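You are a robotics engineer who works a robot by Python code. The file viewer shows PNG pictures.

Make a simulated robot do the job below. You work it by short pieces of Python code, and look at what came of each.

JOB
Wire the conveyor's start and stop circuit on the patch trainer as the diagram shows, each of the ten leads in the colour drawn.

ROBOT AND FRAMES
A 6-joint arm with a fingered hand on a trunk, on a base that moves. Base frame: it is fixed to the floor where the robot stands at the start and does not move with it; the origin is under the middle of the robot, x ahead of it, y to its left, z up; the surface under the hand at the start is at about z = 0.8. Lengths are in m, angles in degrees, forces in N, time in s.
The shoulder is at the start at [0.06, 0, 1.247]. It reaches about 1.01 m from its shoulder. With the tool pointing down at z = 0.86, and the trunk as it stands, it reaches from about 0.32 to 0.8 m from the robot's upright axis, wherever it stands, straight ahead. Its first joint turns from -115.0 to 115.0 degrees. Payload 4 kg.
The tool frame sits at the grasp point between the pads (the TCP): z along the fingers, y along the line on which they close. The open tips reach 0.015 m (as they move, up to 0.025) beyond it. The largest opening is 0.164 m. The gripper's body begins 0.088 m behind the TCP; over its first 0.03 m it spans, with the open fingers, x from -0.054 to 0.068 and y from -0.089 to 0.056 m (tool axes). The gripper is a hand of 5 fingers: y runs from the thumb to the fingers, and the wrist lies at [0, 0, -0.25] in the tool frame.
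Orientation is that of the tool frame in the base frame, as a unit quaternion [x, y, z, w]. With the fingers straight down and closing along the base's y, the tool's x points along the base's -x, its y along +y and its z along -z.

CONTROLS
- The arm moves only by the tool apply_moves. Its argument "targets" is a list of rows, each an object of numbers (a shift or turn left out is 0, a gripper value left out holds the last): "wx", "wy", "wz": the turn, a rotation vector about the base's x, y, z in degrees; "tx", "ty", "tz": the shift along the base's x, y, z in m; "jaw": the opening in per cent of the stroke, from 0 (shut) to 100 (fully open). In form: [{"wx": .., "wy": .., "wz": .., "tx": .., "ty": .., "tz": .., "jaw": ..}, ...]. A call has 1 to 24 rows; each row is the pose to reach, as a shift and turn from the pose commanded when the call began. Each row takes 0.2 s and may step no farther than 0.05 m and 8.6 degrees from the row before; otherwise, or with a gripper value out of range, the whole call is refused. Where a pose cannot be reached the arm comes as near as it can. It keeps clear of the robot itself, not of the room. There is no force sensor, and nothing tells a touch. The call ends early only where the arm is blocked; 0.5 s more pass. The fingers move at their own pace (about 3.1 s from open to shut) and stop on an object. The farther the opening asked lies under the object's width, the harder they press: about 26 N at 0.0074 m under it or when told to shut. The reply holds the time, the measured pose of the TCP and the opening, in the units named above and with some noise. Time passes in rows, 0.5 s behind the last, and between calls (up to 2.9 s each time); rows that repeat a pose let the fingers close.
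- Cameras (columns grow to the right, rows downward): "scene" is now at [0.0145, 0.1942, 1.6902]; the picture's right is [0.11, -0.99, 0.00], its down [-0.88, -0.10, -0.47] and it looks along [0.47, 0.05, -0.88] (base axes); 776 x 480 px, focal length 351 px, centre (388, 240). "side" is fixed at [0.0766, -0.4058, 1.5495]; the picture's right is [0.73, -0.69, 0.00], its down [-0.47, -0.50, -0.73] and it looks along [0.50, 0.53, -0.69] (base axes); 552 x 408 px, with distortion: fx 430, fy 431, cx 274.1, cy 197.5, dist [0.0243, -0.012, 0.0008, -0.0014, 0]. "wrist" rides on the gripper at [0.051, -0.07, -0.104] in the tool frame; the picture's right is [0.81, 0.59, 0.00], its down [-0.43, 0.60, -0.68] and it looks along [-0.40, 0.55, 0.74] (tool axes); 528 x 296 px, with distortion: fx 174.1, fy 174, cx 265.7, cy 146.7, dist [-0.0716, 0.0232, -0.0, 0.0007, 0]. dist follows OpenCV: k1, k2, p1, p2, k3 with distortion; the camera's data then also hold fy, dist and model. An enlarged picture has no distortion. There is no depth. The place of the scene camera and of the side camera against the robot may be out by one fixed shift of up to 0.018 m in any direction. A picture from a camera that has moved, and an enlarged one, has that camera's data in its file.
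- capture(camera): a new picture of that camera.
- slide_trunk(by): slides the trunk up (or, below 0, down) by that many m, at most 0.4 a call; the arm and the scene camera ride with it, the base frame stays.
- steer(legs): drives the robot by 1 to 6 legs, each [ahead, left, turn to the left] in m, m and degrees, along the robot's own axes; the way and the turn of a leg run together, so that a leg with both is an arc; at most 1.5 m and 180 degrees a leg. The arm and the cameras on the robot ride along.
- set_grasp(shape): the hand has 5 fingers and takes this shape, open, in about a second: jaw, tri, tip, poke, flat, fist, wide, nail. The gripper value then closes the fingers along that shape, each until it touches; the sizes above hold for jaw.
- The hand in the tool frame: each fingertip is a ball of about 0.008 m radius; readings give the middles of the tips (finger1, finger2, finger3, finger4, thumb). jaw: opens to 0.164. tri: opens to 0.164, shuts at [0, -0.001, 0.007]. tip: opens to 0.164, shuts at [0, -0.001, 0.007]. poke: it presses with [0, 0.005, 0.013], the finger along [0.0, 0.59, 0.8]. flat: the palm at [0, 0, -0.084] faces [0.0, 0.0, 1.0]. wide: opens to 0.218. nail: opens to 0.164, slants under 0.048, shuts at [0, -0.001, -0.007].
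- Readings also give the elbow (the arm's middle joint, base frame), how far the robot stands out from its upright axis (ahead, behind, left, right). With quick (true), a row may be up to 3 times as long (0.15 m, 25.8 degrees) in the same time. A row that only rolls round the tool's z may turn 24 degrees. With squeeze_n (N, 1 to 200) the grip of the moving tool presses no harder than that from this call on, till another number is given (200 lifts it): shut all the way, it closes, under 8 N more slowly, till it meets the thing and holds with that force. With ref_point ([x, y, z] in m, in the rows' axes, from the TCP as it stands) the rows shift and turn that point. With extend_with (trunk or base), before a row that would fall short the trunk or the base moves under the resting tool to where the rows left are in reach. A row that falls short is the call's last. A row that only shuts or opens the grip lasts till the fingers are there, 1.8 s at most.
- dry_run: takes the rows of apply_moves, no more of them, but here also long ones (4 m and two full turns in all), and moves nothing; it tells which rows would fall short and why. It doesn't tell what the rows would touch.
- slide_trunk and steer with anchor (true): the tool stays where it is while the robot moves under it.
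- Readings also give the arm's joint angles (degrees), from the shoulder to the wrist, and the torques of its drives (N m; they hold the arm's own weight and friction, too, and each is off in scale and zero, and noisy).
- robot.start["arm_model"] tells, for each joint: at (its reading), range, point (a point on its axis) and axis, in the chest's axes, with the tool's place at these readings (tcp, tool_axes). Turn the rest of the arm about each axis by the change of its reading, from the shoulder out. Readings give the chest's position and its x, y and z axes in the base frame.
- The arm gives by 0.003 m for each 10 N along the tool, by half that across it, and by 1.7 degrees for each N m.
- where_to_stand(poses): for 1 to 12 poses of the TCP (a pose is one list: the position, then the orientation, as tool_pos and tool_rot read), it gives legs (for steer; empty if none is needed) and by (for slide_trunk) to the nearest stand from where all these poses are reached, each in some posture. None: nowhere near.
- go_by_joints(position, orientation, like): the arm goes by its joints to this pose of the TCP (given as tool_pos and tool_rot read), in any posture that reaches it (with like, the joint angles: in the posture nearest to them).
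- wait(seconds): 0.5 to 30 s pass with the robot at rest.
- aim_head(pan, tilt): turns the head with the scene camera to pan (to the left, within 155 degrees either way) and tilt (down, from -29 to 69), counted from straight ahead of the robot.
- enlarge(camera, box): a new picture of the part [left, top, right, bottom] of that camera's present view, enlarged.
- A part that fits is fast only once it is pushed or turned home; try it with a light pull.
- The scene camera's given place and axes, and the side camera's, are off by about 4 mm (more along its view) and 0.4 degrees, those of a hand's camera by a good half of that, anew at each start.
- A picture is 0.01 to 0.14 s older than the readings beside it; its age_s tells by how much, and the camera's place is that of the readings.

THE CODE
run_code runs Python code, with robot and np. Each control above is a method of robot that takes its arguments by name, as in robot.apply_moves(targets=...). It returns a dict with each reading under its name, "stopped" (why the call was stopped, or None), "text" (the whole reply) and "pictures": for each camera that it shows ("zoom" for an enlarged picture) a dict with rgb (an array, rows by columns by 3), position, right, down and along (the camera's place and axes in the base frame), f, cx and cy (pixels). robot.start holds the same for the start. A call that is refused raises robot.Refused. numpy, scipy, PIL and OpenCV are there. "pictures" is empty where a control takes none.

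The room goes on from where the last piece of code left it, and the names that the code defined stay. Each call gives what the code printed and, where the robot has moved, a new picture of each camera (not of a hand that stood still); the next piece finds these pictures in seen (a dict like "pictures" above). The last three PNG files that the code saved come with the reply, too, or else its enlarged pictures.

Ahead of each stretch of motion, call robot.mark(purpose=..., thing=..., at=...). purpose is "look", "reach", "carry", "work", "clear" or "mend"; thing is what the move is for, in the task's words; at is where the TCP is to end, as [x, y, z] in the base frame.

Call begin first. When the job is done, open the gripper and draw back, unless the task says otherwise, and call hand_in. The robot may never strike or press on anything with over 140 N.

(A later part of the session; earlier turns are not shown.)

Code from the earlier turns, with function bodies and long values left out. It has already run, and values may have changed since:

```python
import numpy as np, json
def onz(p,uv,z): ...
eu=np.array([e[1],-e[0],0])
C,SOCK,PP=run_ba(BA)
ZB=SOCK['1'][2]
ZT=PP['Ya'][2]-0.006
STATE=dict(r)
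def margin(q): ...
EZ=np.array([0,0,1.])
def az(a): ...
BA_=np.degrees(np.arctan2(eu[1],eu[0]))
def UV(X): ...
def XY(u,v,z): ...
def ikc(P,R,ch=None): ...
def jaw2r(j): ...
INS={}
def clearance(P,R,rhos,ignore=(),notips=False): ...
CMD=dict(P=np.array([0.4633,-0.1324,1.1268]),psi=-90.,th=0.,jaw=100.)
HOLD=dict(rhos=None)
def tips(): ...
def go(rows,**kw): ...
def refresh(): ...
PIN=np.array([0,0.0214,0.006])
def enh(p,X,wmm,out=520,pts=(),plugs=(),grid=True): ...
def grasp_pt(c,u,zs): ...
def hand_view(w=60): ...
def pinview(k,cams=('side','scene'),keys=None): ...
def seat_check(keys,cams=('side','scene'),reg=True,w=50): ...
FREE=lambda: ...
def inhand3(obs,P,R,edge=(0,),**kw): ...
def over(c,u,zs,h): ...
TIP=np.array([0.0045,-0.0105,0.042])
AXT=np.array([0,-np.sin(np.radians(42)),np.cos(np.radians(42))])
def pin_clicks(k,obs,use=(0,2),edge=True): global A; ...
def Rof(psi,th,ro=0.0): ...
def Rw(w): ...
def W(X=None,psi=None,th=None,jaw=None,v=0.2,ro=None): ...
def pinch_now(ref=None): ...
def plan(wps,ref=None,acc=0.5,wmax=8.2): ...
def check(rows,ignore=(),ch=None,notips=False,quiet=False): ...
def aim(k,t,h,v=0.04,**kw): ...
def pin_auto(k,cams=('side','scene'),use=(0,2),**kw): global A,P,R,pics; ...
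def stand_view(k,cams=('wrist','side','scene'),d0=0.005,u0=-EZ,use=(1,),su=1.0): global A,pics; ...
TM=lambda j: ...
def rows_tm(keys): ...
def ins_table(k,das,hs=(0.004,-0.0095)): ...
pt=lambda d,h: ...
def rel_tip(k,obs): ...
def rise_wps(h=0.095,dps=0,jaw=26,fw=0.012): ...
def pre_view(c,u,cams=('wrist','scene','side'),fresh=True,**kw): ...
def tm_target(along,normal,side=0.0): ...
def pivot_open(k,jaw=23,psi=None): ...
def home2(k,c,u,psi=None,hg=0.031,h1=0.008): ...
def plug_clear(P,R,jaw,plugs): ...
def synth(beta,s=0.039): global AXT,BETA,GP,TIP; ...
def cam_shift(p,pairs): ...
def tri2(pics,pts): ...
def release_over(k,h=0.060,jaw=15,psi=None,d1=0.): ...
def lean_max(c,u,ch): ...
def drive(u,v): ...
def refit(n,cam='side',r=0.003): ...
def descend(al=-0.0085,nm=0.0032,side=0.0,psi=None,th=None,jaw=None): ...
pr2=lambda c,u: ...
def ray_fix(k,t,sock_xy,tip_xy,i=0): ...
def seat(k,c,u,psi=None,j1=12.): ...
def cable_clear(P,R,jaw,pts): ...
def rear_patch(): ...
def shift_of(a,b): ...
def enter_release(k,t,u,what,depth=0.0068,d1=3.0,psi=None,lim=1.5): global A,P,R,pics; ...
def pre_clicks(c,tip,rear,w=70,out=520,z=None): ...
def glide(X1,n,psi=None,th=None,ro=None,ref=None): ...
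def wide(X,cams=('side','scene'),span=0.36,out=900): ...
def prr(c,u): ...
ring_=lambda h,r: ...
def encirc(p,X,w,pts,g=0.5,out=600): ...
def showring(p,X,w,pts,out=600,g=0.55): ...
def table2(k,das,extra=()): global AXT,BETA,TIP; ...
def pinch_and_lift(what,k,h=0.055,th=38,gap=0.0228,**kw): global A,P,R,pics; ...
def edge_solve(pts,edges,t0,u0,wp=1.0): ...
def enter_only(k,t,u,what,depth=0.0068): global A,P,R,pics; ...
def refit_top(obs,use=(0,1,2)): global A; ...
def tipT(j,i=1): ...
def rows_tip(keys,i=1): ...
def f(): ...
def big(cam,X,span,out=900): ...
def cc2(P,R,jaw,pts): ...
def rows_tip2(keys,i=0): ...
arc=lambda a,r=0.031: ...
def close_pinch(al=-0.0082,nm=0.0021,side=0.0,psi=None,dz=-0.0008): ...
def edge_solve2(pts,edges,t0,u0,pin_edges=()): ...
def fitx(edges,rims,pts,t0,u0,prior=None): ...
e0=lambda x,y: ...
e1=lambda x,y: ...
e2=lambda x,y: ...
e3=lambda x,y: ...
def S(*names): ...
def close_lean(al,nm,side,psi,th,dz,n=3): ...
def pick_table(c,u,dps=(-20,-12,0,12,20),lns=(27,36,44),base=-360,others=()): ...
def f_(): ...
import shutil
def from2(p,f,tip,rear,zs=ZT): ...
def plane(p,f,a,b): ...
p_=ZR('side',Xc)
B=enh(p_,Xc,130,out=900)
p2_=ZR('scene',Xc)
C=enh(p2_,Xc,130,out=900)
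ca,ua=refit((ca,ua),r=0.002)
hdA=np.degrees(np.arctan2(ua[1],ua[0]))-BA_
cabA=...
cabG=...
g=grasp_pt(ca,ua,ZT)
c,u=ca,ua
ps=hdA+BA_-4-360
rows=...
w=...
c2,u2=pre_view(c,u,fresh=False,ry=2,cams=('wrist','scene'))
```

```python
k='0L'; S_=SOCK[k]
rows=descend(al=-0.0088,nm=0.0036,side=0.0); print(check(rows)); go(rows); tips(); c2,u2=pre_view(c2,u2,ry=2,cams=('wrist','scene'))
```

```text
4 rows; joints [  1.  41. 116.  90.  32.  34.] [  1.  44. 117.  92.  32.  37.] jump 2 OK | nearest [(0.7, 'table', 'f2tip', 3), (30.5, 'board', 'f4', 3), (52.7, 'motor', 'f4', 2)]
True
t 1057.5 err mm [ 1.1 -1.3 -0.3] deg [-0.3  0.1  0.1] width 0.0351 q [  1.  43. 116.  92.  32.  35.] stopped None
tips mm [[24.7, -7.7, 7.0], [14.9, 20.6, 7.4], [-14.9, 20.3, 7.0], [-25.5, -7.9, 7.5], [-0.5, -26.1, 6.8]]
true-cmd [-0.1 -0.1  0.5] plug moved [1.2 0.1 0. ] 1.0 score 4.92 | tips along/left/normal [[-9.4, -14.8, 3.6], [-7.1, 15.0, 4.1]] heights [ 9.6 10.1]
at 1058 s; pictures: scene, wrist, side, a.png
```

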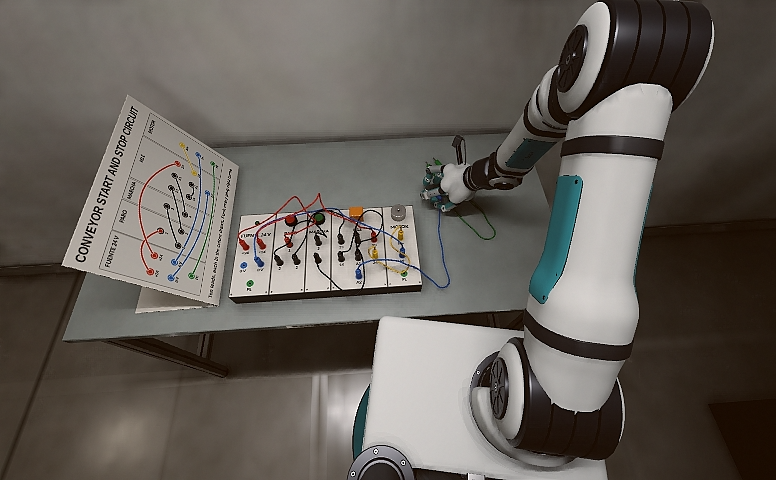

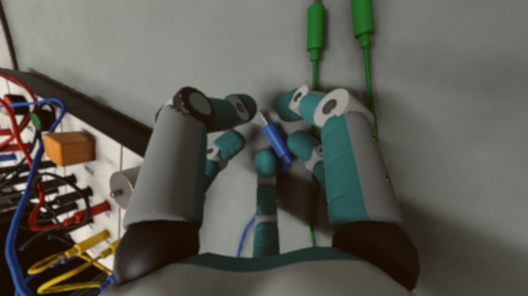

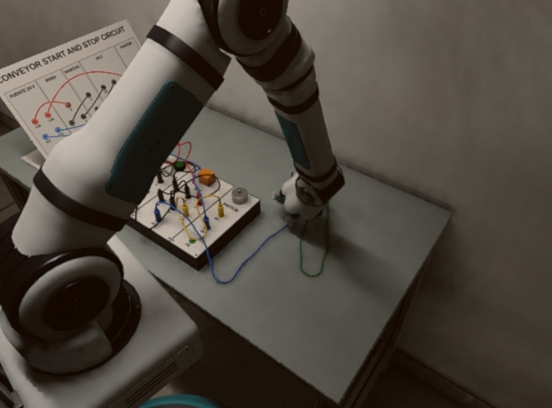

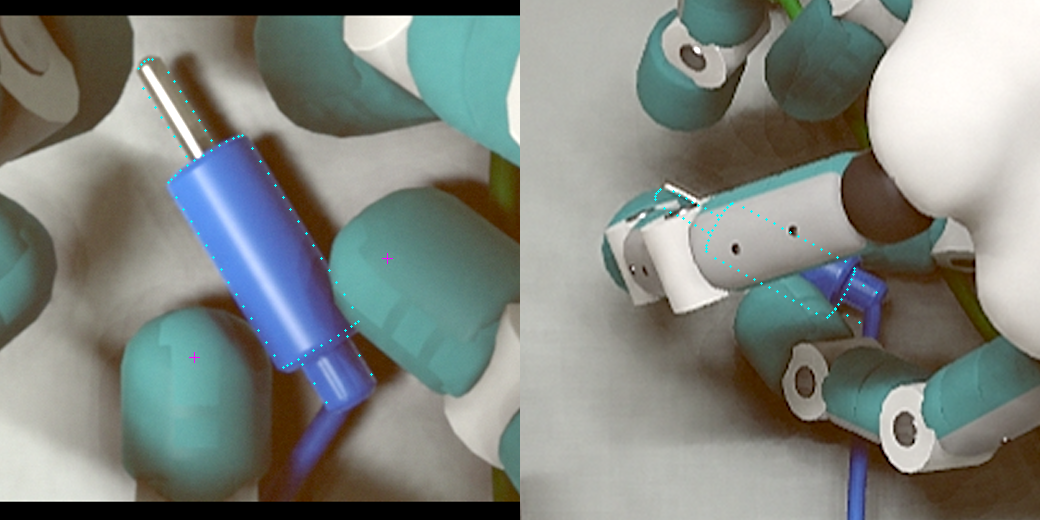

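```python
X0=tm_target(-0.0088,0.0023,0.0); dz=-0.0008
rows=rows_tm([(X0+EZ*0.0004,CMD['psi']+3,None,18,1),(X0,None,None,12,2),(X0+EZ*dz*0.5,None,None,12,1),(X0+EZ*dz,None,None,5,1),(X0+EZ*dz,None,None,5,1)])
print(check(rows)); go(rows,squeeze_n=10); T=tips(); print('gap',T[1][0]-T[2][0]); A,pics,P,R=hand_view()
```

```text
6 rows; joints [  2.  44. 115.  88.  33.  33.] [  2.  45. 115.  89.  34.  35.] jump 3 OK | nearest [(-1.7, 'table', 'f2tip', 4), (32.9, 'board', 'f4', 0), (57.1, 'motor', 'f4', 0)]
True
t 1059.2 err mm [ 1.3 -0.7 -0.7] deg [-0.3  0.1  0.1] width 0.0204 q [  2.  45. 115.  88.  33.  34.] stopped None
tips mm [[8.7, -3.1, 2.0], [11.7, 9.5, 4.1], [-11.5, 8.7, 3.9], [-7.4, -2.8, 2.3], [-0.2, -11.6, 2.5]]
gap 0.0232
at 1060 s; pictures: scene, wrist, side, a.png
```

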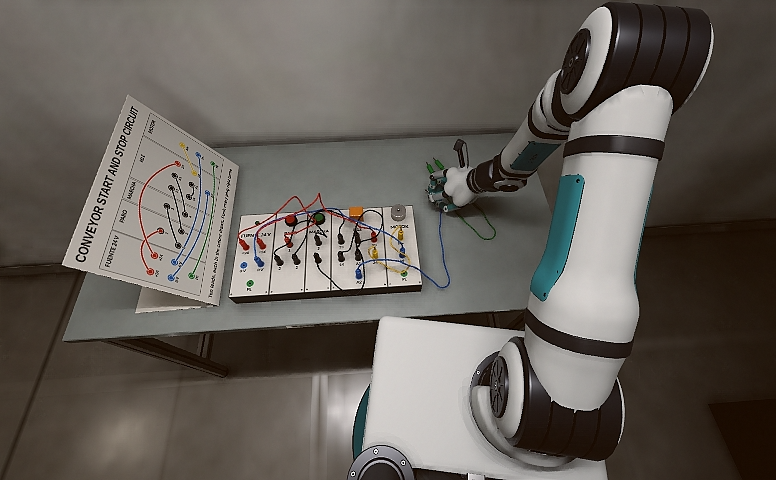

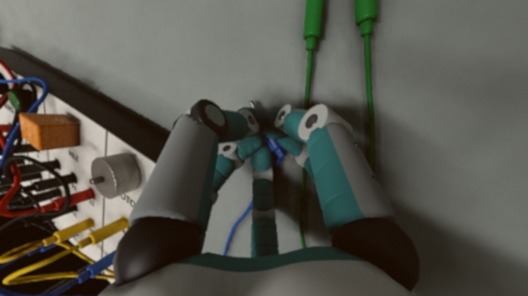

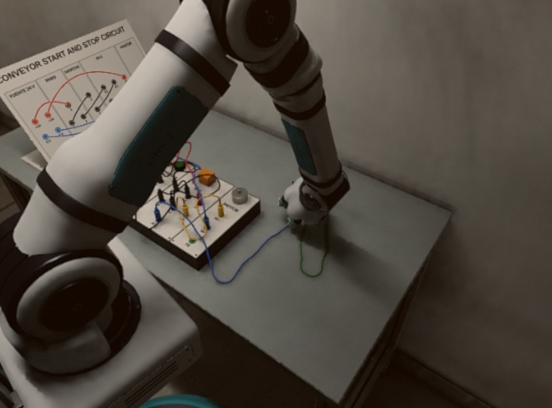

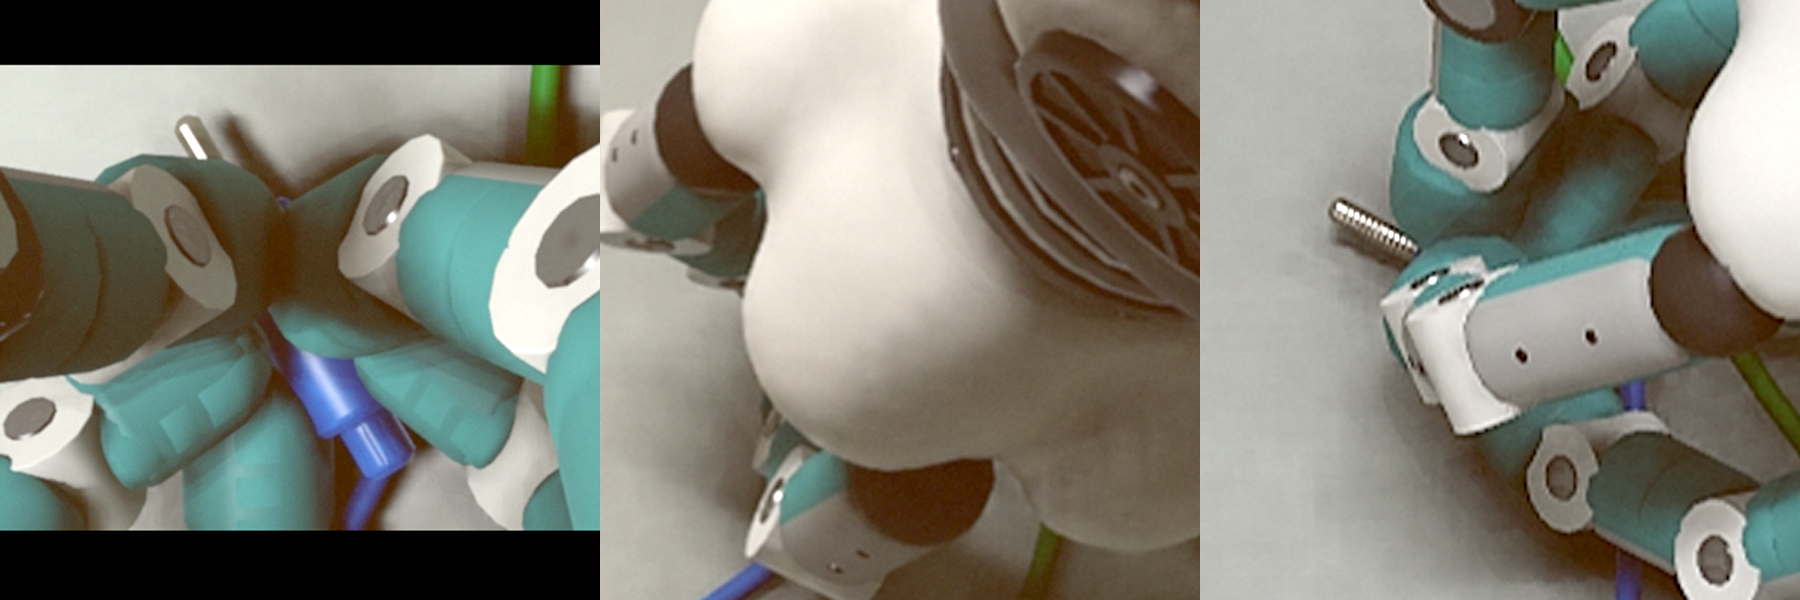

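```python
t,u=inhand3([(0,(186,119),0),(0,(388,466),0.053)],P,R,edge=(),beta=(52,3),sp=(0.040,0.002),ax=(0,0.1)); RE=TIP-AXT*0.053
print(np.round(UV(t)-[0,0,ZT],4),np.round(UV(u),3)); HOLD['rhos']=np.array(STATE['fingertips'])
ins_table('0L',[-30,-25,-20,-15,-10,0],hs=(0.004,-0.007))
for h in (0.2,0.25,0.3,0.35):
    for (u_,v_,ps_,th_) in ((0.45,0.1,-270,20),(0.42,0.25,-240,0),(0.42,0.40,-205,-10),(0.42,0.44,-195,-10),(0.42,0.44,-195,10),(0.42,0.44,-195,-25)):
        R_=Rof(ps_,th_); q=ikc(XY(u_,v_,ZB+h)-R_@RE,R_); print(h,(u_,v_,ps_,th_),None if q is None else (np.round(q).astype(int).tolist(),round(margin(q))))
```

```text
tip [ -1.4 -20.7  30.4] axis [-0.043 -0.793  0.607] beta 52.6 pinch from tip 39.7 off axis 2.8 thumb behind tip 24.2 [ 0.02  0.02 -0.02 -0.02 -0.04 -0.1  -0.09 -0.03  0.04]
[0.6411 0.0063 0.0091] [0.594 0.805 0.004]
-30 [(-10.2, 'card', 'cam'), (3.2, 'board', 'f5'), (17.7, 'plug 0R', 'f3tip')] 2.3 [[78, -55, 71, 139], [84, -42, 58, 127], [86, -23, 50, 107], [84, 0, 50, 84]]
-25 [(-0.3, 'card', 'cam'), (0.3, 'board', 'f5'), (16.9, 'plug 0R', 'f3tip')] 3.5 [[82, -58, 67, 140], [87, -45, 54, 125], [87, -24, 48, 103], [84, 0, 50, 79]]
-20 [(-2.1, 'board', 'f5'), (8.7, 'card', 'cam'), (16.0, 'plug 0R', 'f3tip')] 5.2 [[87, -62, 63, 140], [90, -47, 51, 124], [89, -24, 46, 99], [83, 0, 50, 74]]
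-15 [(-2.3, 'board', 'f5'), (15.3, 'plug 0R', 'f3tip'), (16.9, 'card', 'cam')] 7.3 [[91, -67, 60, 141], [93, -50, 47, 122], [90, -25, 44, 95], [83, 0, 50, 69]]
-10 [(-2.3, 'board', 'f5'), (14.5, 'plug 0R', 'f3'), (24.1, 'card', 'cam')] 6.4 [[95, -72, 56, 143], [96, -53, 44, 121], [91, -25, 41, 90], [82, 0, 50, 64]]
0 [(-2.3, 'board', 'f5'), (12.4, 'plug 0R', 'f3'), (35.4, 'card', 'cam')] 1.8 [[103, -83, 50, 146], [101, -60, 37, 118], [93, -25, 37, 80], [82, 0, 51, 54]]
0.2 (0.45, 0.1, -270, 20) ([-23, -2, 0, 132, 26, 45, 95], 15)
0.2 (0.42, 0.25, -240, 0) ([-54, 10, 0, 116, 0, 54, 114], 27)
0.2 (0.42, 0.4, -205, -10) ([-70, 26, 0, 96, -12, 60, 101], 21)
0.2 (0.42, 0.44, -195, -10) ([-72, 29, 0, 90, -12, 60, 92], 21)
0.2 (0.42, 0.44, -195, 10) ([-63, 30, 0, 87, 11, 65, 74], 16)
0.2 (0.42, 0.44, -195, -25) ([-78, 31, 0, 91, -29, 62, 107], 19)
0.25 (0.45, 0.1, -270, 20) ([-23, -7, 0, 129, 24, 52, 99], 11)
0.25 (0.42, 0.25, -240, 0) ([-54, 7, 0, 113, 0, 61, 114], 20)
0.25 (0.42, 0.4, -205, -10) ([-70, 23, 0, 93, -11, 66, 99], 15)
0.25 (0.42, 0.44, -195, -10) ([-72, 26, 0, 87, -11, 66, 91], 15)
0.25 (0.42, 0.44, -195, 10) ([-63, 28, 0, 84, 10, 71, 75], 10)
0.25 (0.42, 0.44, -195, -25) ([-78, 28, 0, 89, -27, 67, 104], 14)
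0.3 (0.45, 0.1, -270, 20) ([-23, -10, 0, 124, 21, 60, 103], 8)
0.3 (0.42, 0.25, -240, 0) ([-54, 4, 0, 109, 0, 68, 114], 13)
0.3 (0.42, 0.4, -205, -10) ([-70, 20, 0, 89, -10, 72, 98], 9)
0.3 (0.42, 0.44, -195, -10) ([-72, 24, 0, 83, -11, 72, 90], 9)
0.3 (0.42, 0.44, -195, 10) ([-63, 26, 0, 80, 10, 77, 76], 4)
0.3 (0.42, 0.44, -195, -25) ([-78, 25, 0, 85, -26, 73, 101], 8)
0.35 (0.45, 0.1, -270, 20) ([-23, -12, 0, 119, 20, 67, 106], 6)
0.35 (0.42, 0.25, -240, 0) ([-54, 2, 0, 104, 0, 75, 114], 6)
0.35 (0.42, 0.4, -205, -10) ([-70, 19, 0, 83, -10, 79, 97], 2)
0.35 (0.42, 0.44, -195, -10) ([-72, 23, 0, 78, -10, 79, 89], 2)
0.35 (0.42, 0.44, -195, 10) ([-63, 25, 0, 74, 10, 83, 77], -2)
0.35 (0.42, 0.44, -195, -25) ([-78, 23, 0, 81, -26, 78, 98], 3)
at 1060 s; pictures: none, as the robot has not moved
```

```python
ps0=BA_+180-15-360; r0=pinch_now(RE); print(np.round(UV(r0)-[0,0,ZB],3))
Rf=Rof(ps0,-47.5,-1.2); rf=S_+EZ*0.012+Rf@(RE-TIP)
wps=[W(r0+EZ*0.03-eu*0.004,v=0.08),W(XY(0.52,-0.02,ZB+0.11),psi=-287,th=26,v=0.18),W(XY(0.41,0.09,ZB+0.22),psi=-265,th=6,v=0.2),W(XY(0.395,0.27,ZB+0.30),psi=-232,th=-6,v=0.2),W(XY(0.41,0.455,ZB+0.32),psi=-198,th=-20,v=0.2),W(XY(0.425,0.464,ZB+0.17),psi=-188,th=-38,v=0.18),W(rf,psi=ps0,th=-47.5,ro=-1.2,v=0.12)]
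rows=plan(wps,ref=RE,wmax=7); ok=check(rows)
for w in rows[::2]+rows[-1:]:
    R_=Rw(w); q=ikc(w['P'],R_); r_=w['P']+R_@RE; print(np.round((UV(r_)-[0,0,ZB])*1e3),round(w['psi']),round(w['th']),np.round(q).astype(int),round(margin(q)),round(np.linalg.norm(r_-SOCK['A2']-EZ*0.037),3),clearance(w['P'],R_,HOLD['rhos'])[0])
```

```text
[ 0.61  -0.035 -0.038]
32 rows; joints [-85.  -7.  79. -62.  33.  35.] [  2.  50. 135.  87.  77. 135.] jump 11 OK | nearest [(12.3, 'card', 'cam', 31), (13.8, 'table', 'f2tip', 0), (20.7, 'plug 0R', 'f3tip', 31)]
[609. -35. -25.] -299 38 [  2  43   0 116  87  34  35] 31 0.331 (np.float64(13.8), 'table', 'f2tip')
[596. -34.  14.] -298 37 [  2  36   0 120  80  33  42] 27 0.316 (np.float64(52.7), 'table', 'f2tip')
[554. -27.  71.] -292 31 [  0  24   0 126  61  33  59] 21 0.285 (np.float64(84.8), 'board', 'f3tip')
[506. -15. 125.] -285 24 [ -3  12   0 130  40  37  76] 17 0.261 (np.float64(113.6), 'motor', 'f5tip')
[454.  23. 170.] -277 16 [-14   0   0 134  22  42  94] 13 0.231 (np.float64(131.6), 'plug M-', 'f3tip')
[414.  77. 211.] -268 8 [-28  -7   0 134   9  50 110] 11 0.214 (np.float64(160.6), 'plug M-', 'f2tip')
[402. 143. 252.] -255 2 [-42  -6   0 126   2  59 117] 12 0.222 (np.float64(200.3), 'plug 24', 'f2tip')
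[397. 214. 284.] -242 -3 [-54  -1   0 117  -3  66 117] 15 0.248 (np.float64(232.7), 'plug 14', 'f2tip')
[395. 286. 303.] -229 -7 [-63   6   0 106  -7  70 115] 11 0.281 (np.float64(250.6), 'plug 4', 'f2tip')
[399. 364. 312.] -216 -11 [-70  15   0  94 -11  74 110] 7 0.323 (np.float64(237.3), 'card', 'cam')
[406. 436. 319.] -203 -16 [-76  24   0  81 -17  77 103] 4 0.371 (np.float64(179.4), 'card', 'cam')
[413. 458. 305.] -195 -24 [-79  27   0  81 -25  75 101] 6 0.376 (np.float64(152.4), 'card', 'cam')
[420. 462. 237.] -191 -32 [-81  31   0  88 -35  66 107] 15 0.335 (np.float64(110.3), 'card', 'cam')
[425. 464. 169.] -188 -38 [-83  37   0  91 -45  61 117] 20 0.302 (np.float64(70.9), 'card', 'cam')
[428. 465. 122.] -186 -43 [-84  43   0  92 -53  58 125] 23 0.286 (np.float64(43.9), 'card', 'cam')
[432. 466.  75.] -185 -47 [-85  49   0  92 -60  57 133] 24 0.277 (np.float64(17.6), 'card', 'cam')
[432. 466.  65.] -185 -48 [-85  50   0  92 -62  57 135] 24 0.276 (np.float64(12.3), 'card', 'cam')
at 1060 s; pictures: none, as the robot has not moved
```

```python
ps0=BA_+180-10-360; Rf=Rof(ps0,-47.5,-1.2); rf=S_+EZ*0.014+Rf@(RE-TIP)
wps[-1]=W(rf,psi=ps0,th=-47.5,ro=-1.2,v=0.12); wps[-2]['psi']=-184; wps[-3]['psi']=-196
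rows=plan(wps,ref=RE,wmax=7); ok=check(rows)
n_top=int(np.argmax([np.linalg.norm(w['P']+Rw(w)@RE-SOCK['A2']) for w in rows]))+1; print(n_top)
print(clearance(S_-EZ*0.0075-Rf@TIP,Rf,HOLD['rhos'])[:3])
if ok:
    robot.mark(purpose='carry',thing='second blue lead, second plug, to the left 0 V socket',at=[float(x) for x in rows[-1]['P']])
    go(rows[:n_top]); tips(); refresh(); wide(XY(0.42,0.25,ZB+0.1),span=0.7)
```

```text
32 rows; joints [-85.  -7.  80. -66.  33.  35.] [  2.  48. 135.  87.  77. 135.] jump 11 OK | nearest [(13.9, 'table', 'f2tip', 0), (21.5, 'plug 0R', 'f3tip', 31), (22.3, 'card', 'cam', 31)]
22
[(np.float64(3.5), 'board', 'f5'), (np.float64(13.7), 'plug 0R', 'f3'), (np.float64(19.5), 'card', 'cam')]
t 1065.2 err mm [0.7 0.3 0.1] deg [-0.1  0.2 -0.1] width 0.0124 q [-77.  25.  80. -20.  77.  99.] stopped None
tips mm [[6.9, -2.0, 2.9], [12.0, 9.3, 6.0], [-10.6, 7.7, 5.5], [-7.5, -3.1, 2.7], [0.4, -11.4, 4.6]]
at 1066 s; pictures: scene, wrist, side, w.png
```

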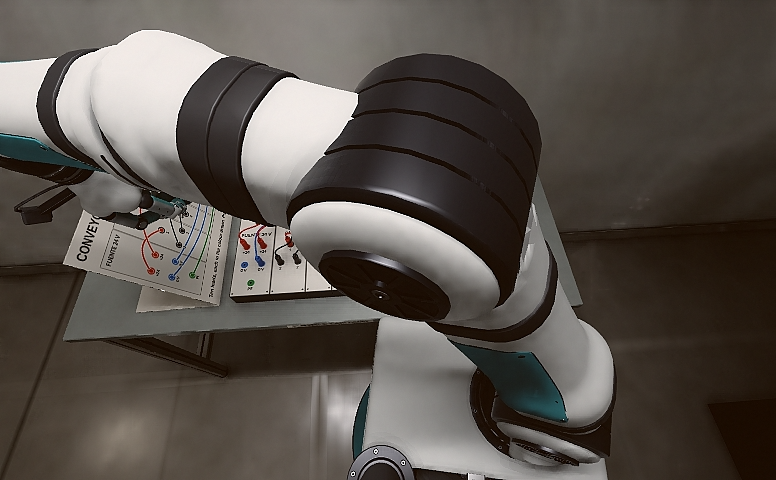

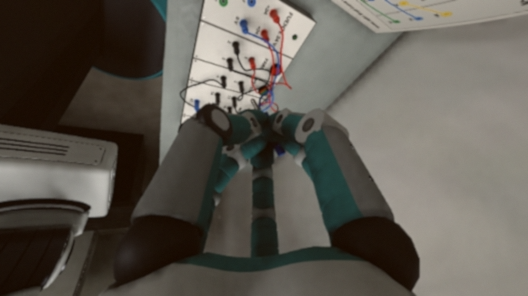

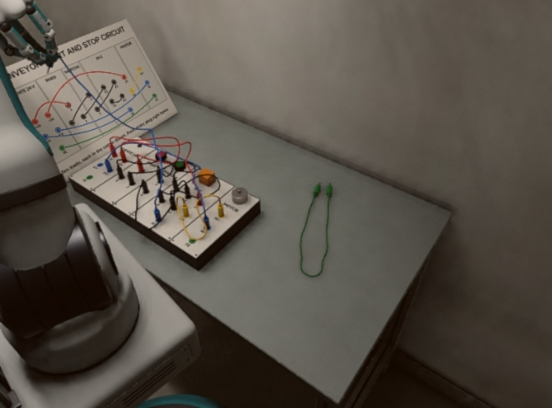

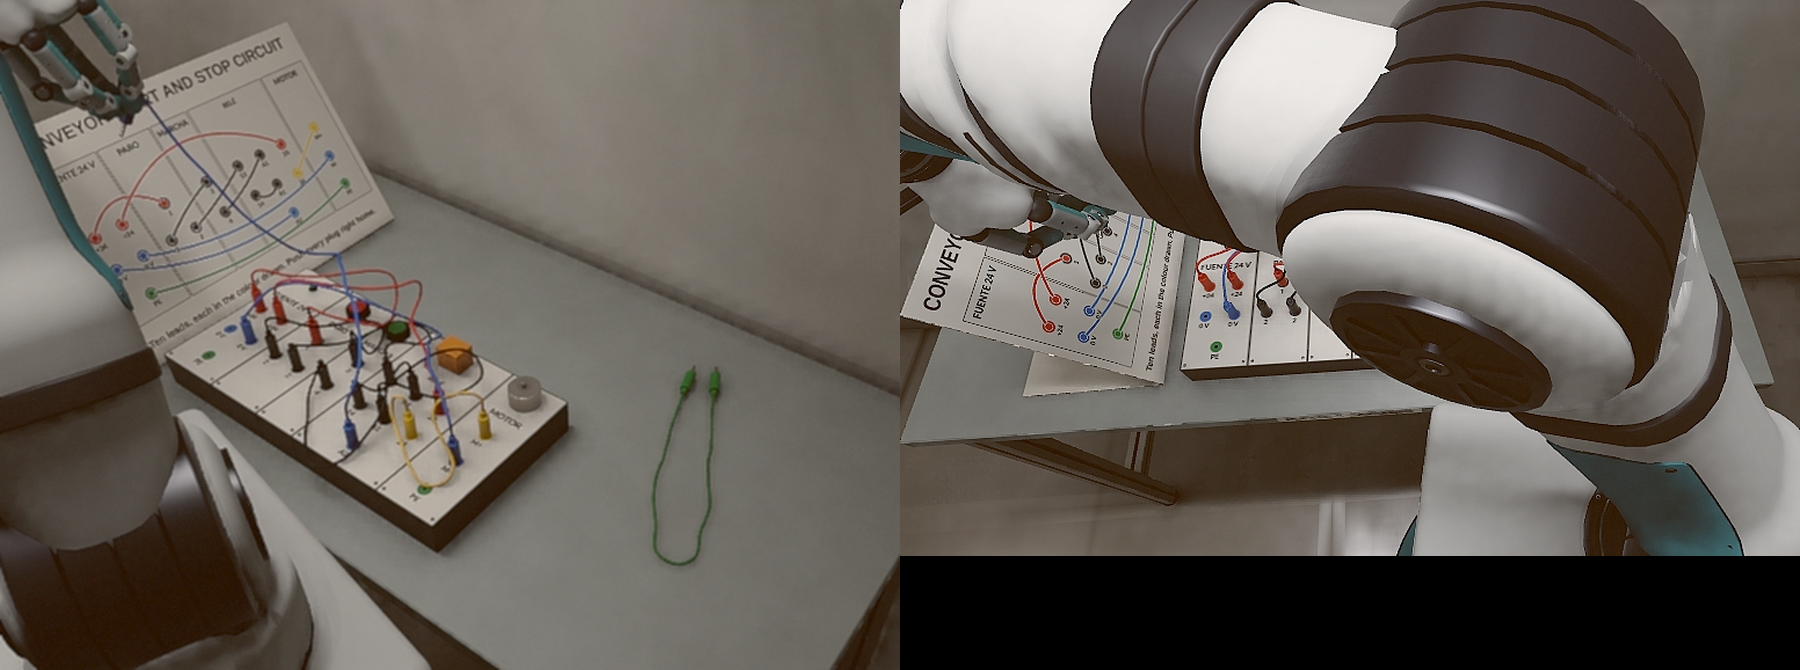

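```python
go(rows[n_top:]); tips()
A,pics,P,R,t,u=pinview(k,keys=FREE(),cams=('side','scene')); wide(XY(0.45,0.33,ZB+0.03),span=0.45)
```

```text
t 1068.3 err mm [ 1.2 -1.6 -1.3] deg [-0.2 -0.1 -0.1] width 0.0124 q [-84.  48.  96. -66.  53. 135.] stopped None
tips mm [[6.9, -2.0, 2.9], [11.4, 8.7, 6.1], [-10.6, 7.7, 5.5], [-6.4, -1.8, 3.3], [0.4, -11.4, 4.6]]
wrist 0L(3.3,-3.8|8.2,48) PEL(2.4,-4.6|8.2,48)
 -> [ 0.88 -2.31 -0.74 -0.11 -0.06 -0.19] rms 0.13
true-cmd [ 1.4 -0.4 -0.5] tip-socket [ 1.48 -0.32 13.53] axis [-0.0856 -0.0205 -0.9961]
at 1068 s; pictures: scene, wrist, side, a.png, w.png
```

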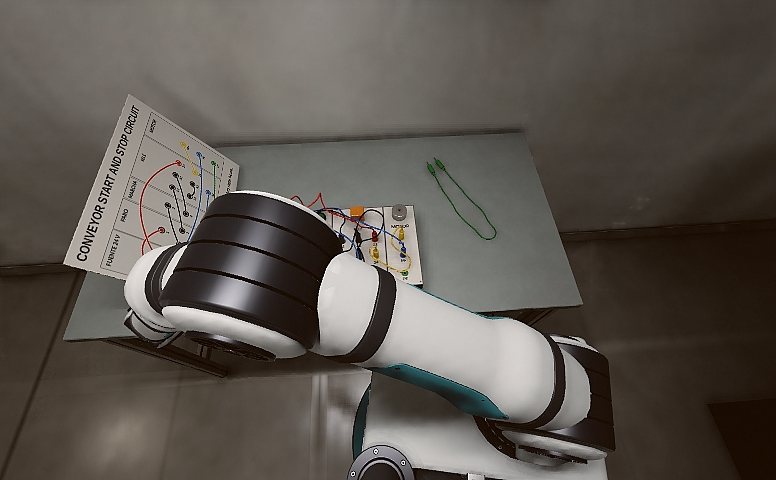

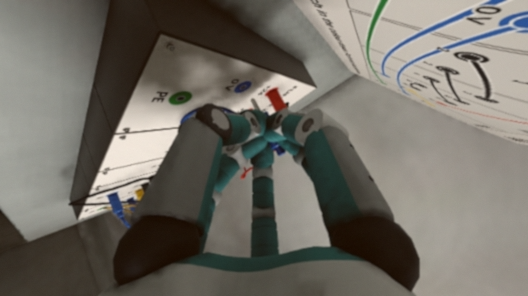

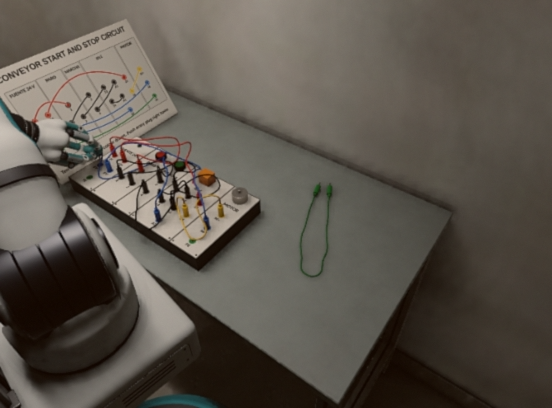

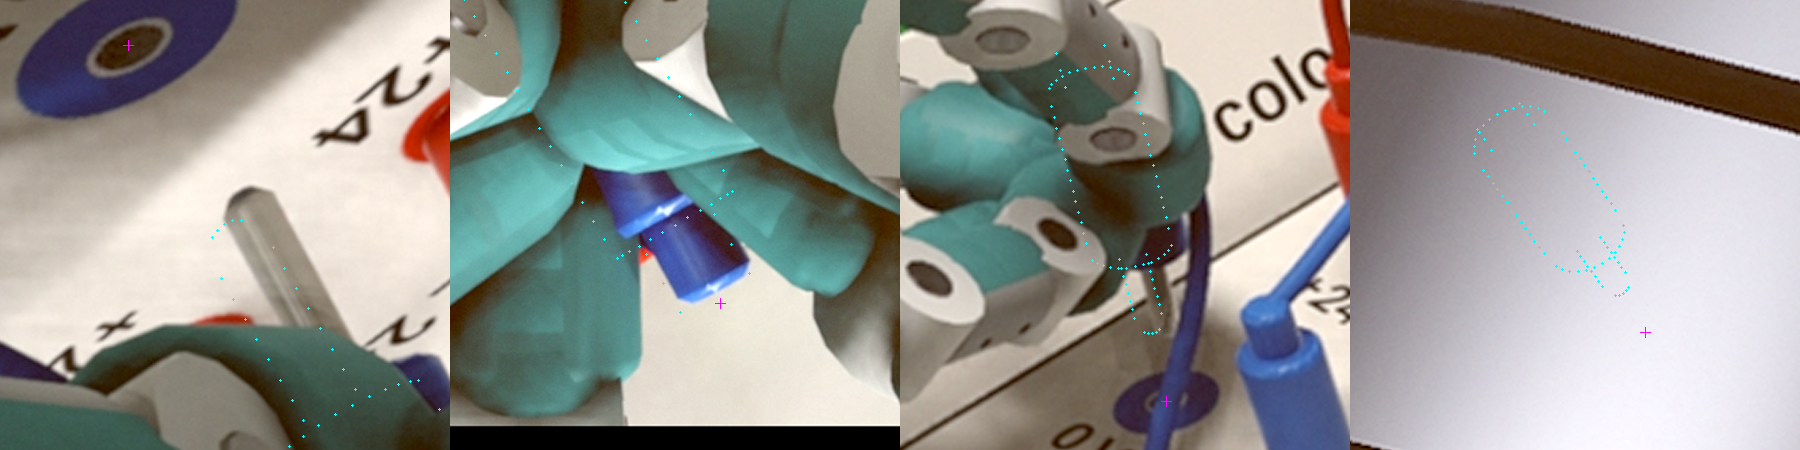

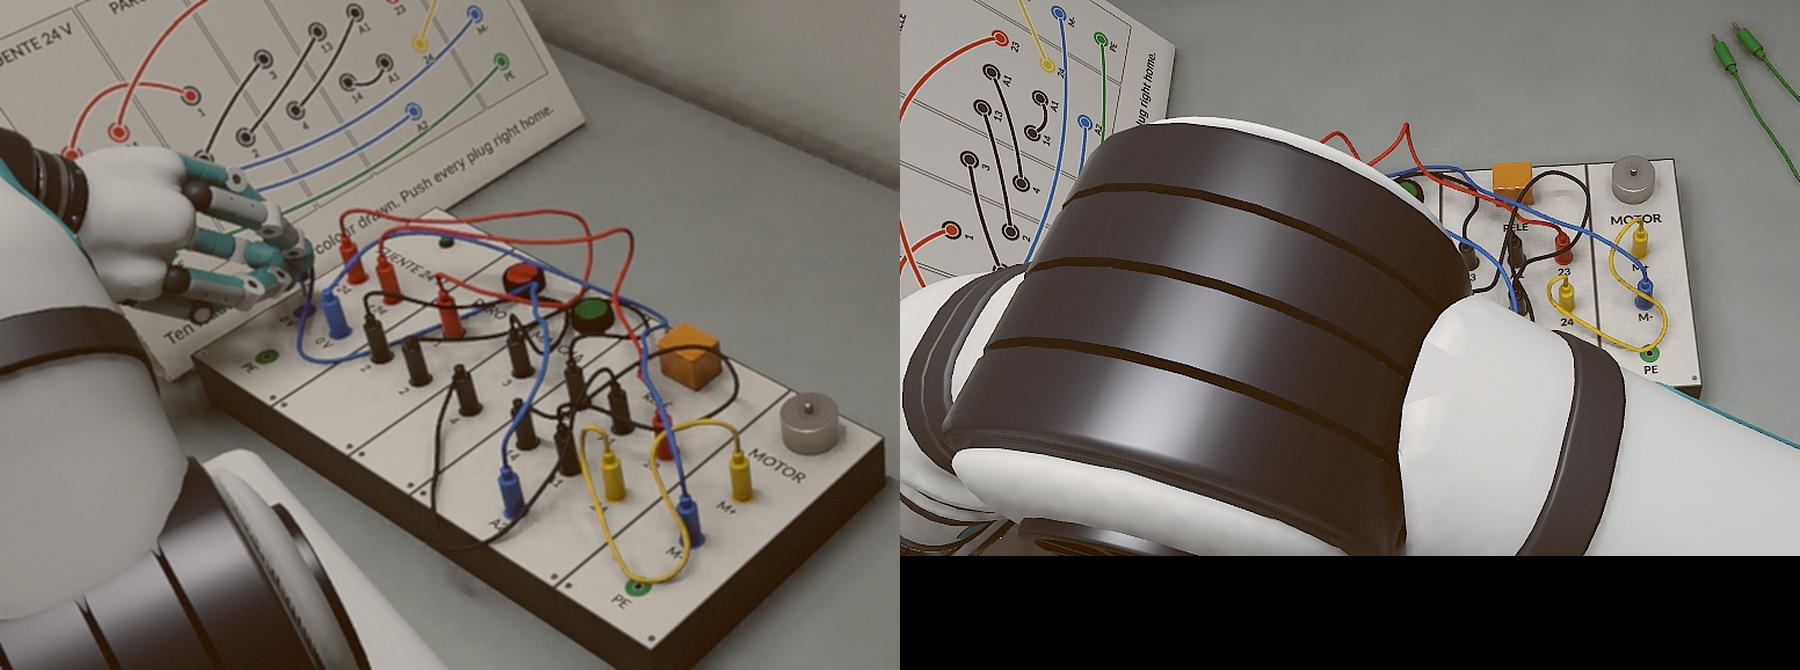

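```python
C=enh(pics[2],S_+EZ*0.02,90,out=900); C[0].save('b.png')
t,u=pin_clicks(k,[(0,(246,193),0),(1,(264,283),0.053),(2,(260,331),0)],use=(0,1,2)); print(np.round(UV(t-S_)*1e3,2),np.round(UV(u),3))
```

```text
tip [  0.2 -20.8  32.9] axis [ 0.007 -0.813  0.582] beta 54.4 pinch from tip 39.3 off axis 5.1 thumb behind tip 24.1 [-0.05 -0.03  0.01  0.    0.01 -0.06  0.04 -0.05  0.01 -0.03  0.04]
tip-socket [ 3.22  1.38 11.79] [-0.118  0.028 -0.993]
tip [  0.  -21.   32.9] axis [ 0.007 -0.821  0.571] beta 55.2 pinch from tip 39.5 off axis 5.6 thumb behind tip 24.1 ([27, 22, 48], 0.142)
tip-socket [ 3.12  1.2  11.55] axis [-0.131  0.028 -0.991]
[ 3.29  0.61 11.55] [-0.124  0.051 -0.991]
at 1068 s; pictures: b.png, a.png
```

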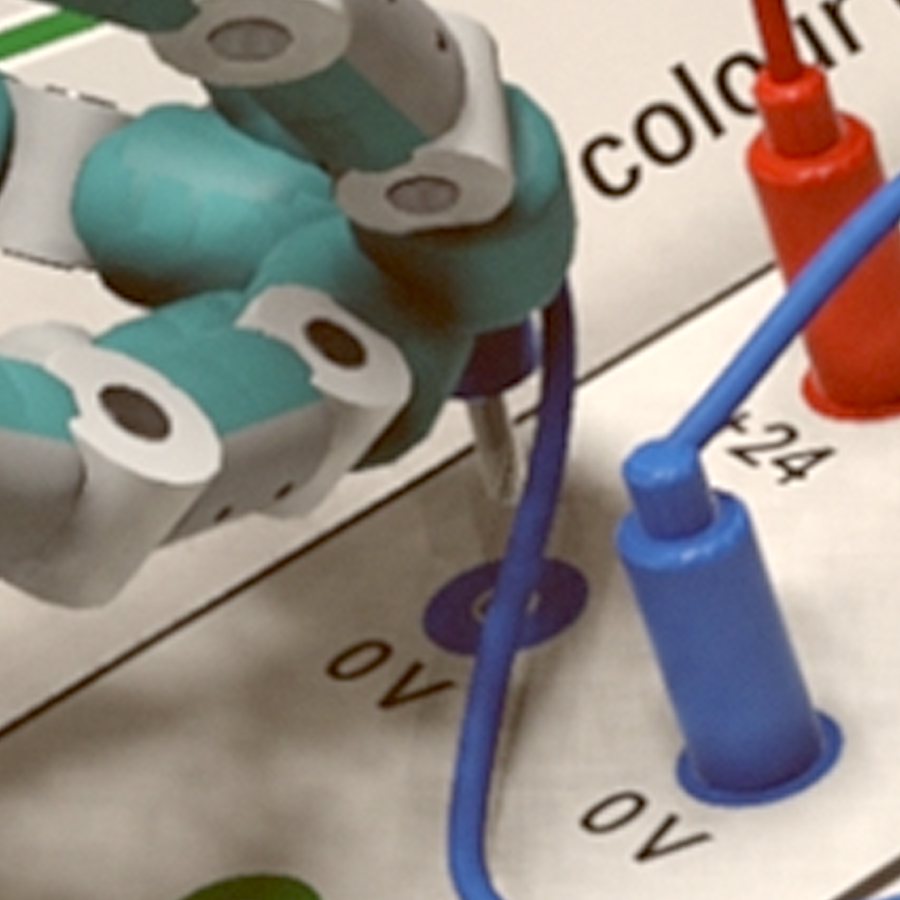

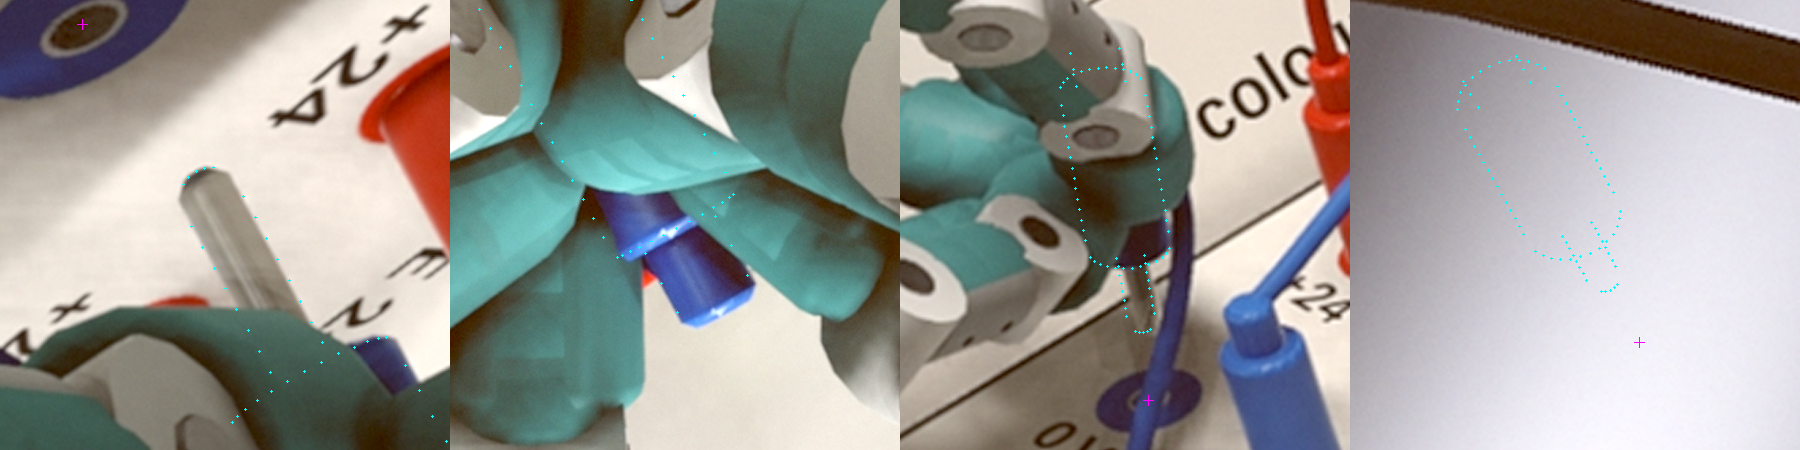

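```python
HOLD['rhos']=np.array(STATE['fingertips']); RE=TIP-AXT*0.053
for th_ in (-47.5,-49,-50):
    R_=Rof(ps0,th_,0.4); print(th_,clearance(S_-EZ*0.0072-R_@TIP,R_,HOLD['rhos'],ignore=('table',))[:3])
rows=aim(k,t,0.003,th=-49,ro=0.4,v=0.03); check(rows); go(rows); tips()
t,u=pin_auto(k,cams=('side',),use=(0,1,2))
```

```text
-47.5 [(np.float64(7.2), 'board', 'f5'), (np.float64(15.1), 'plug 0R', 'f3'), (np.float64(21.1), 'card', 'cam')]
-49 [(np.float64(5.3), 'board', 'f5'), (np.float64(15.6), 'plug 0R', 'f3'), (np.float64(22.6), 'card', 'cam')]
-50 [(np.float64(4.1), 'board', 'f5'), (np.float64(15.8), 'plug 0R', 'f3'), (np.float64(23.5), 'card', 'cam')]
2 rows; joints [-85.  49.  95. -67.  54. 135.] [-85.  50.  95. -66.  55. 135.] jump 1 OK | nearest [(16.0, 'board', 'f5', 1), (19.3, 'plug 0R', 'f3tip', 1), (21.8, 'card', 'cam', 0)]
t 1069.1 err mm [ 1.  -0.5 -0.9] deg [ 0.1 -0.1  0. ] width 0.0124 q [-85.  50.  95. -67.  55. 135.] stopped None
tips mm [[6.9, -2.0, 2.9], [11.4, 8.7, 6.1], [-10.6, 7.7, 5.5], [-6.4, -1.8, 3.3], [0.4, -11.4, 4.6]]
wrist 0L(4.8,-3.6|8.4,48) PEL(3.2,-4.8|8.3,43)
 -> [ 0.38 -2.43  0.14 -0.1  -0.01 -0.14] rms 0.13
true-cmd [ 1.8 -0.4 -0.5] tip-socket [ 0.46 -0.04  3.  ] axis [-0.1025  0.0008 -0.9947]
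tip [  0.2 -21.5  32.3] axis [ 0.006 -0.826  0.563] beta 55.7 pinch from tip 39.4 off axis 5.2 thumb behind tip 23.9 ([26, 27, 43], 0.139)
tip-socket [-0.32  0.16  3.09] axis [-0.112  0.    -0.994]
at 1069 s; pictures: scene, wrist, side, a.png
```

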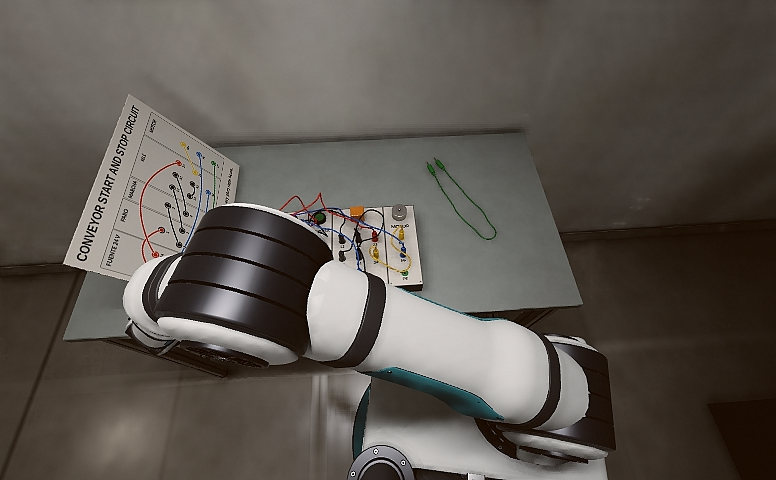

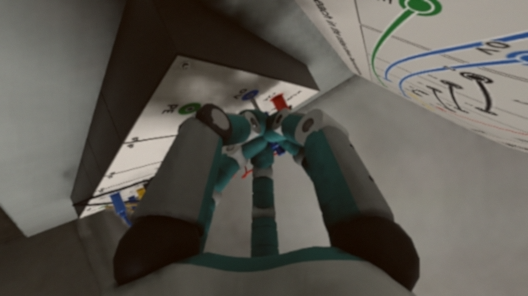

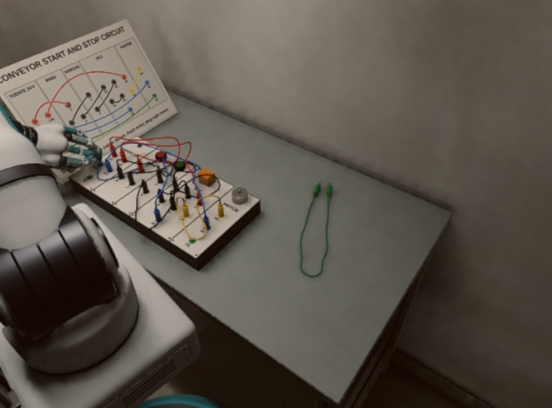

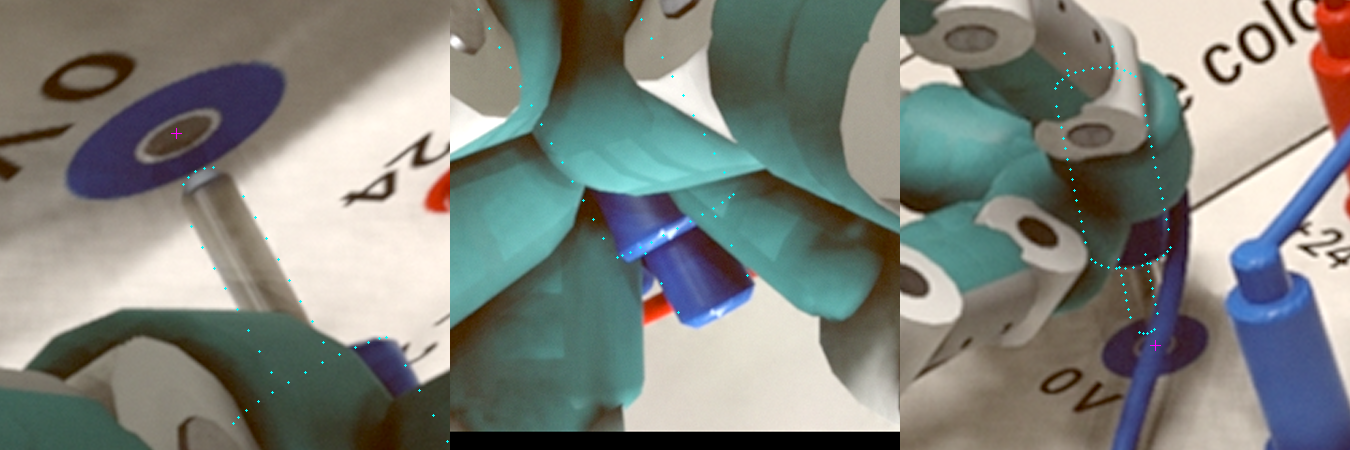

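```python
t2=rel_tip(k,[(0,(178,136),(201,176)),(2,(254,346),(249,330))])
t3=(t+t2)/2; print(np.round((t3-S_)*1e3,2))
res=enter_only(k,t3,u,'blue plug',depth=0.0072)
```

```text
tip-socket [0.15 0.13 3.1 ] [-0.02 -0.01  0.   -0.02]
[-0.08  0.15  3.09]
4 rows; joints [-86.  50.  94. -67.  55. 135.] [-85.  51.  95. -67.  55. 136.] jump 1 OK | nearest [(5.7, 'board', 'f5', 3), (17.1, 'plug 0R', 'f3tip', 2), (23.9, 'card', 'cam', 0)]
t 1070.2 err mm [ 1.4 -1.3  0.1] deg [ 0.2 -0.3  0.1] width 0.0124 q [-86.  51.  95. -67.  55. 136.] stopped None
plug shift in the fingers (mm) [0.3 0.5] 0.84
tips mm [[6.9, -2.0, 2.9], [12.2, 8.0, 5.5], [-10.6, 7.7, 5.5], [-6.4, -1.8, 3.3], [0.4, -11.4, 4.6]]
wrist 0L(3.7,-2.4|8.3,37)
 -> [ 0.25 -1.21 -0.25 -0.13 -0.03 -0.01] rms 0.11
true-cmd [ 2.1 -0.3  1.4] tip-socket [-2.93  0.12 -5.3 ] axis [-0.1106 -0.0009 -0.9939]
at 1070 s; pictures: scene, wrist, side, a.png
```

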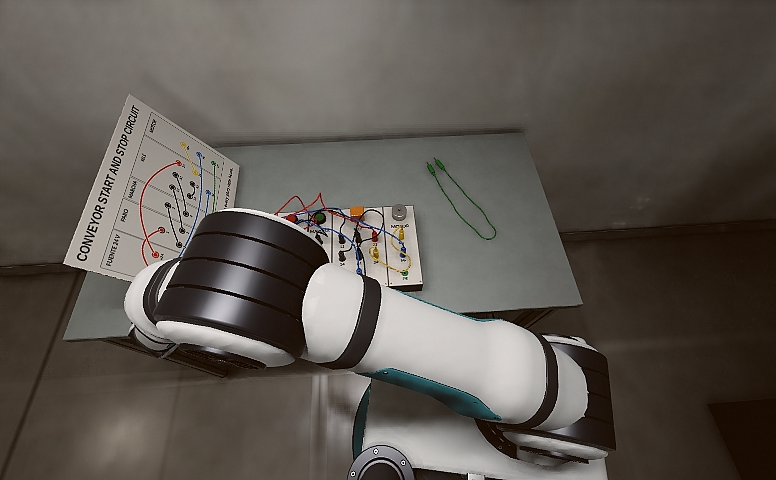

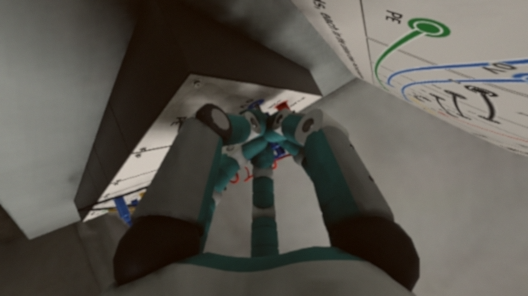

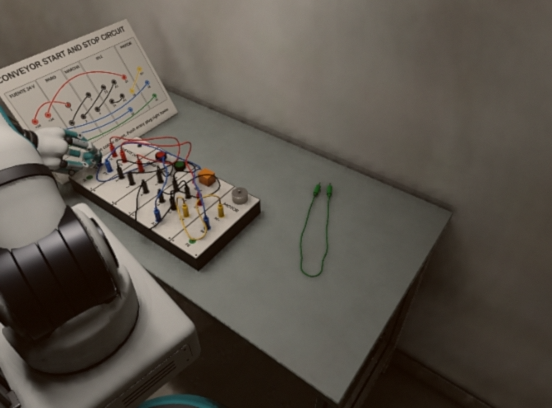

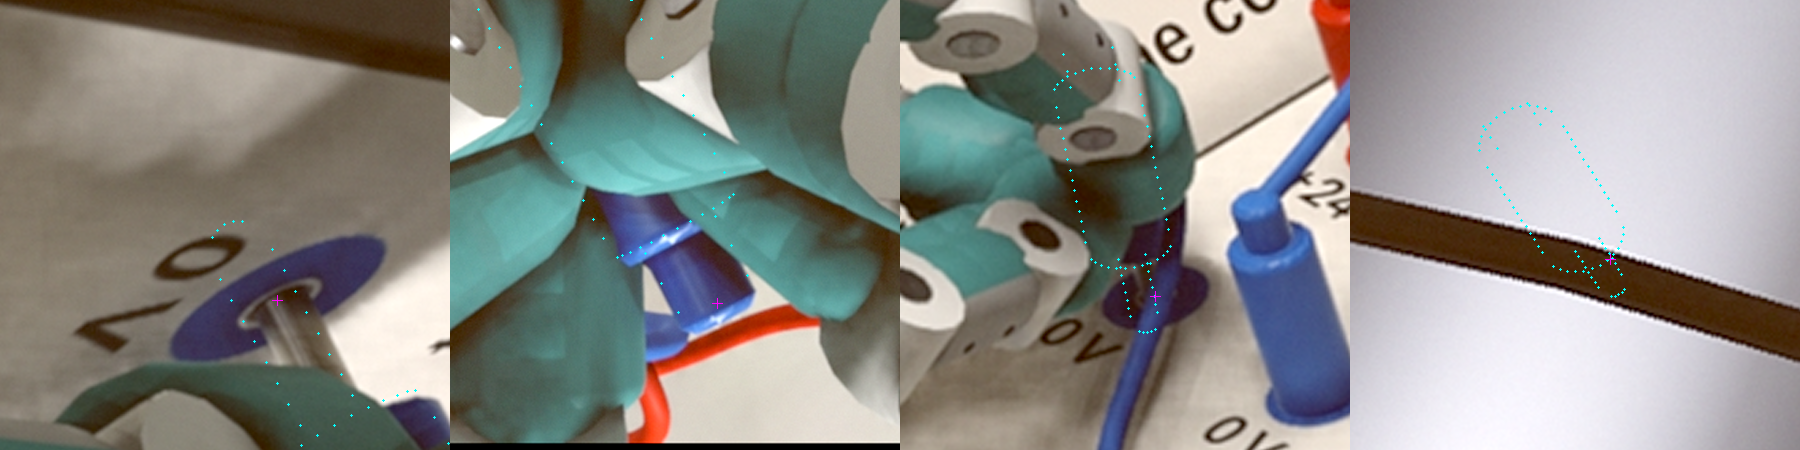

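```python
rows=pivot_open(k,psi=BA_+180-13-360); check(rows); go(rows); HOLD['rhos']=None; tips()
c,u=stand_view(k,use=(0,1),su=0.15,d0=0.006)
```

```text
15 rows; joints [-84.  44.  85. -61.  41.  67.] [-66.  49.  95.   0.  50. 130.] jump 10 OK | nearest [(9.0, 'plug 0R', 'f3', 12), (11.8, 'board', 'f5tip', 0), (12.2, 'plug 24L', 'f2', 14)]
t 1073.7 err mm [ 1.9 -1.9 -0.7] deg [-0.2 -0.2 -0.1] width 0.037 q [-66.  46.  86.  -0.  49.  69.] stopped None
tips mm [[25.8, -7.9, 7.1], [15.9, 22.4, 6.4], [-15.4, 21.7, 7.4], [-25.7, -7.8, 6.9], [0.3, -27.2, 6.5]]
depth 7.4 axis [-0.049 -0.015 -0.999] [53, 39] 0.154
at 1074 s; pictures: scene, wrist, side, a.png
```

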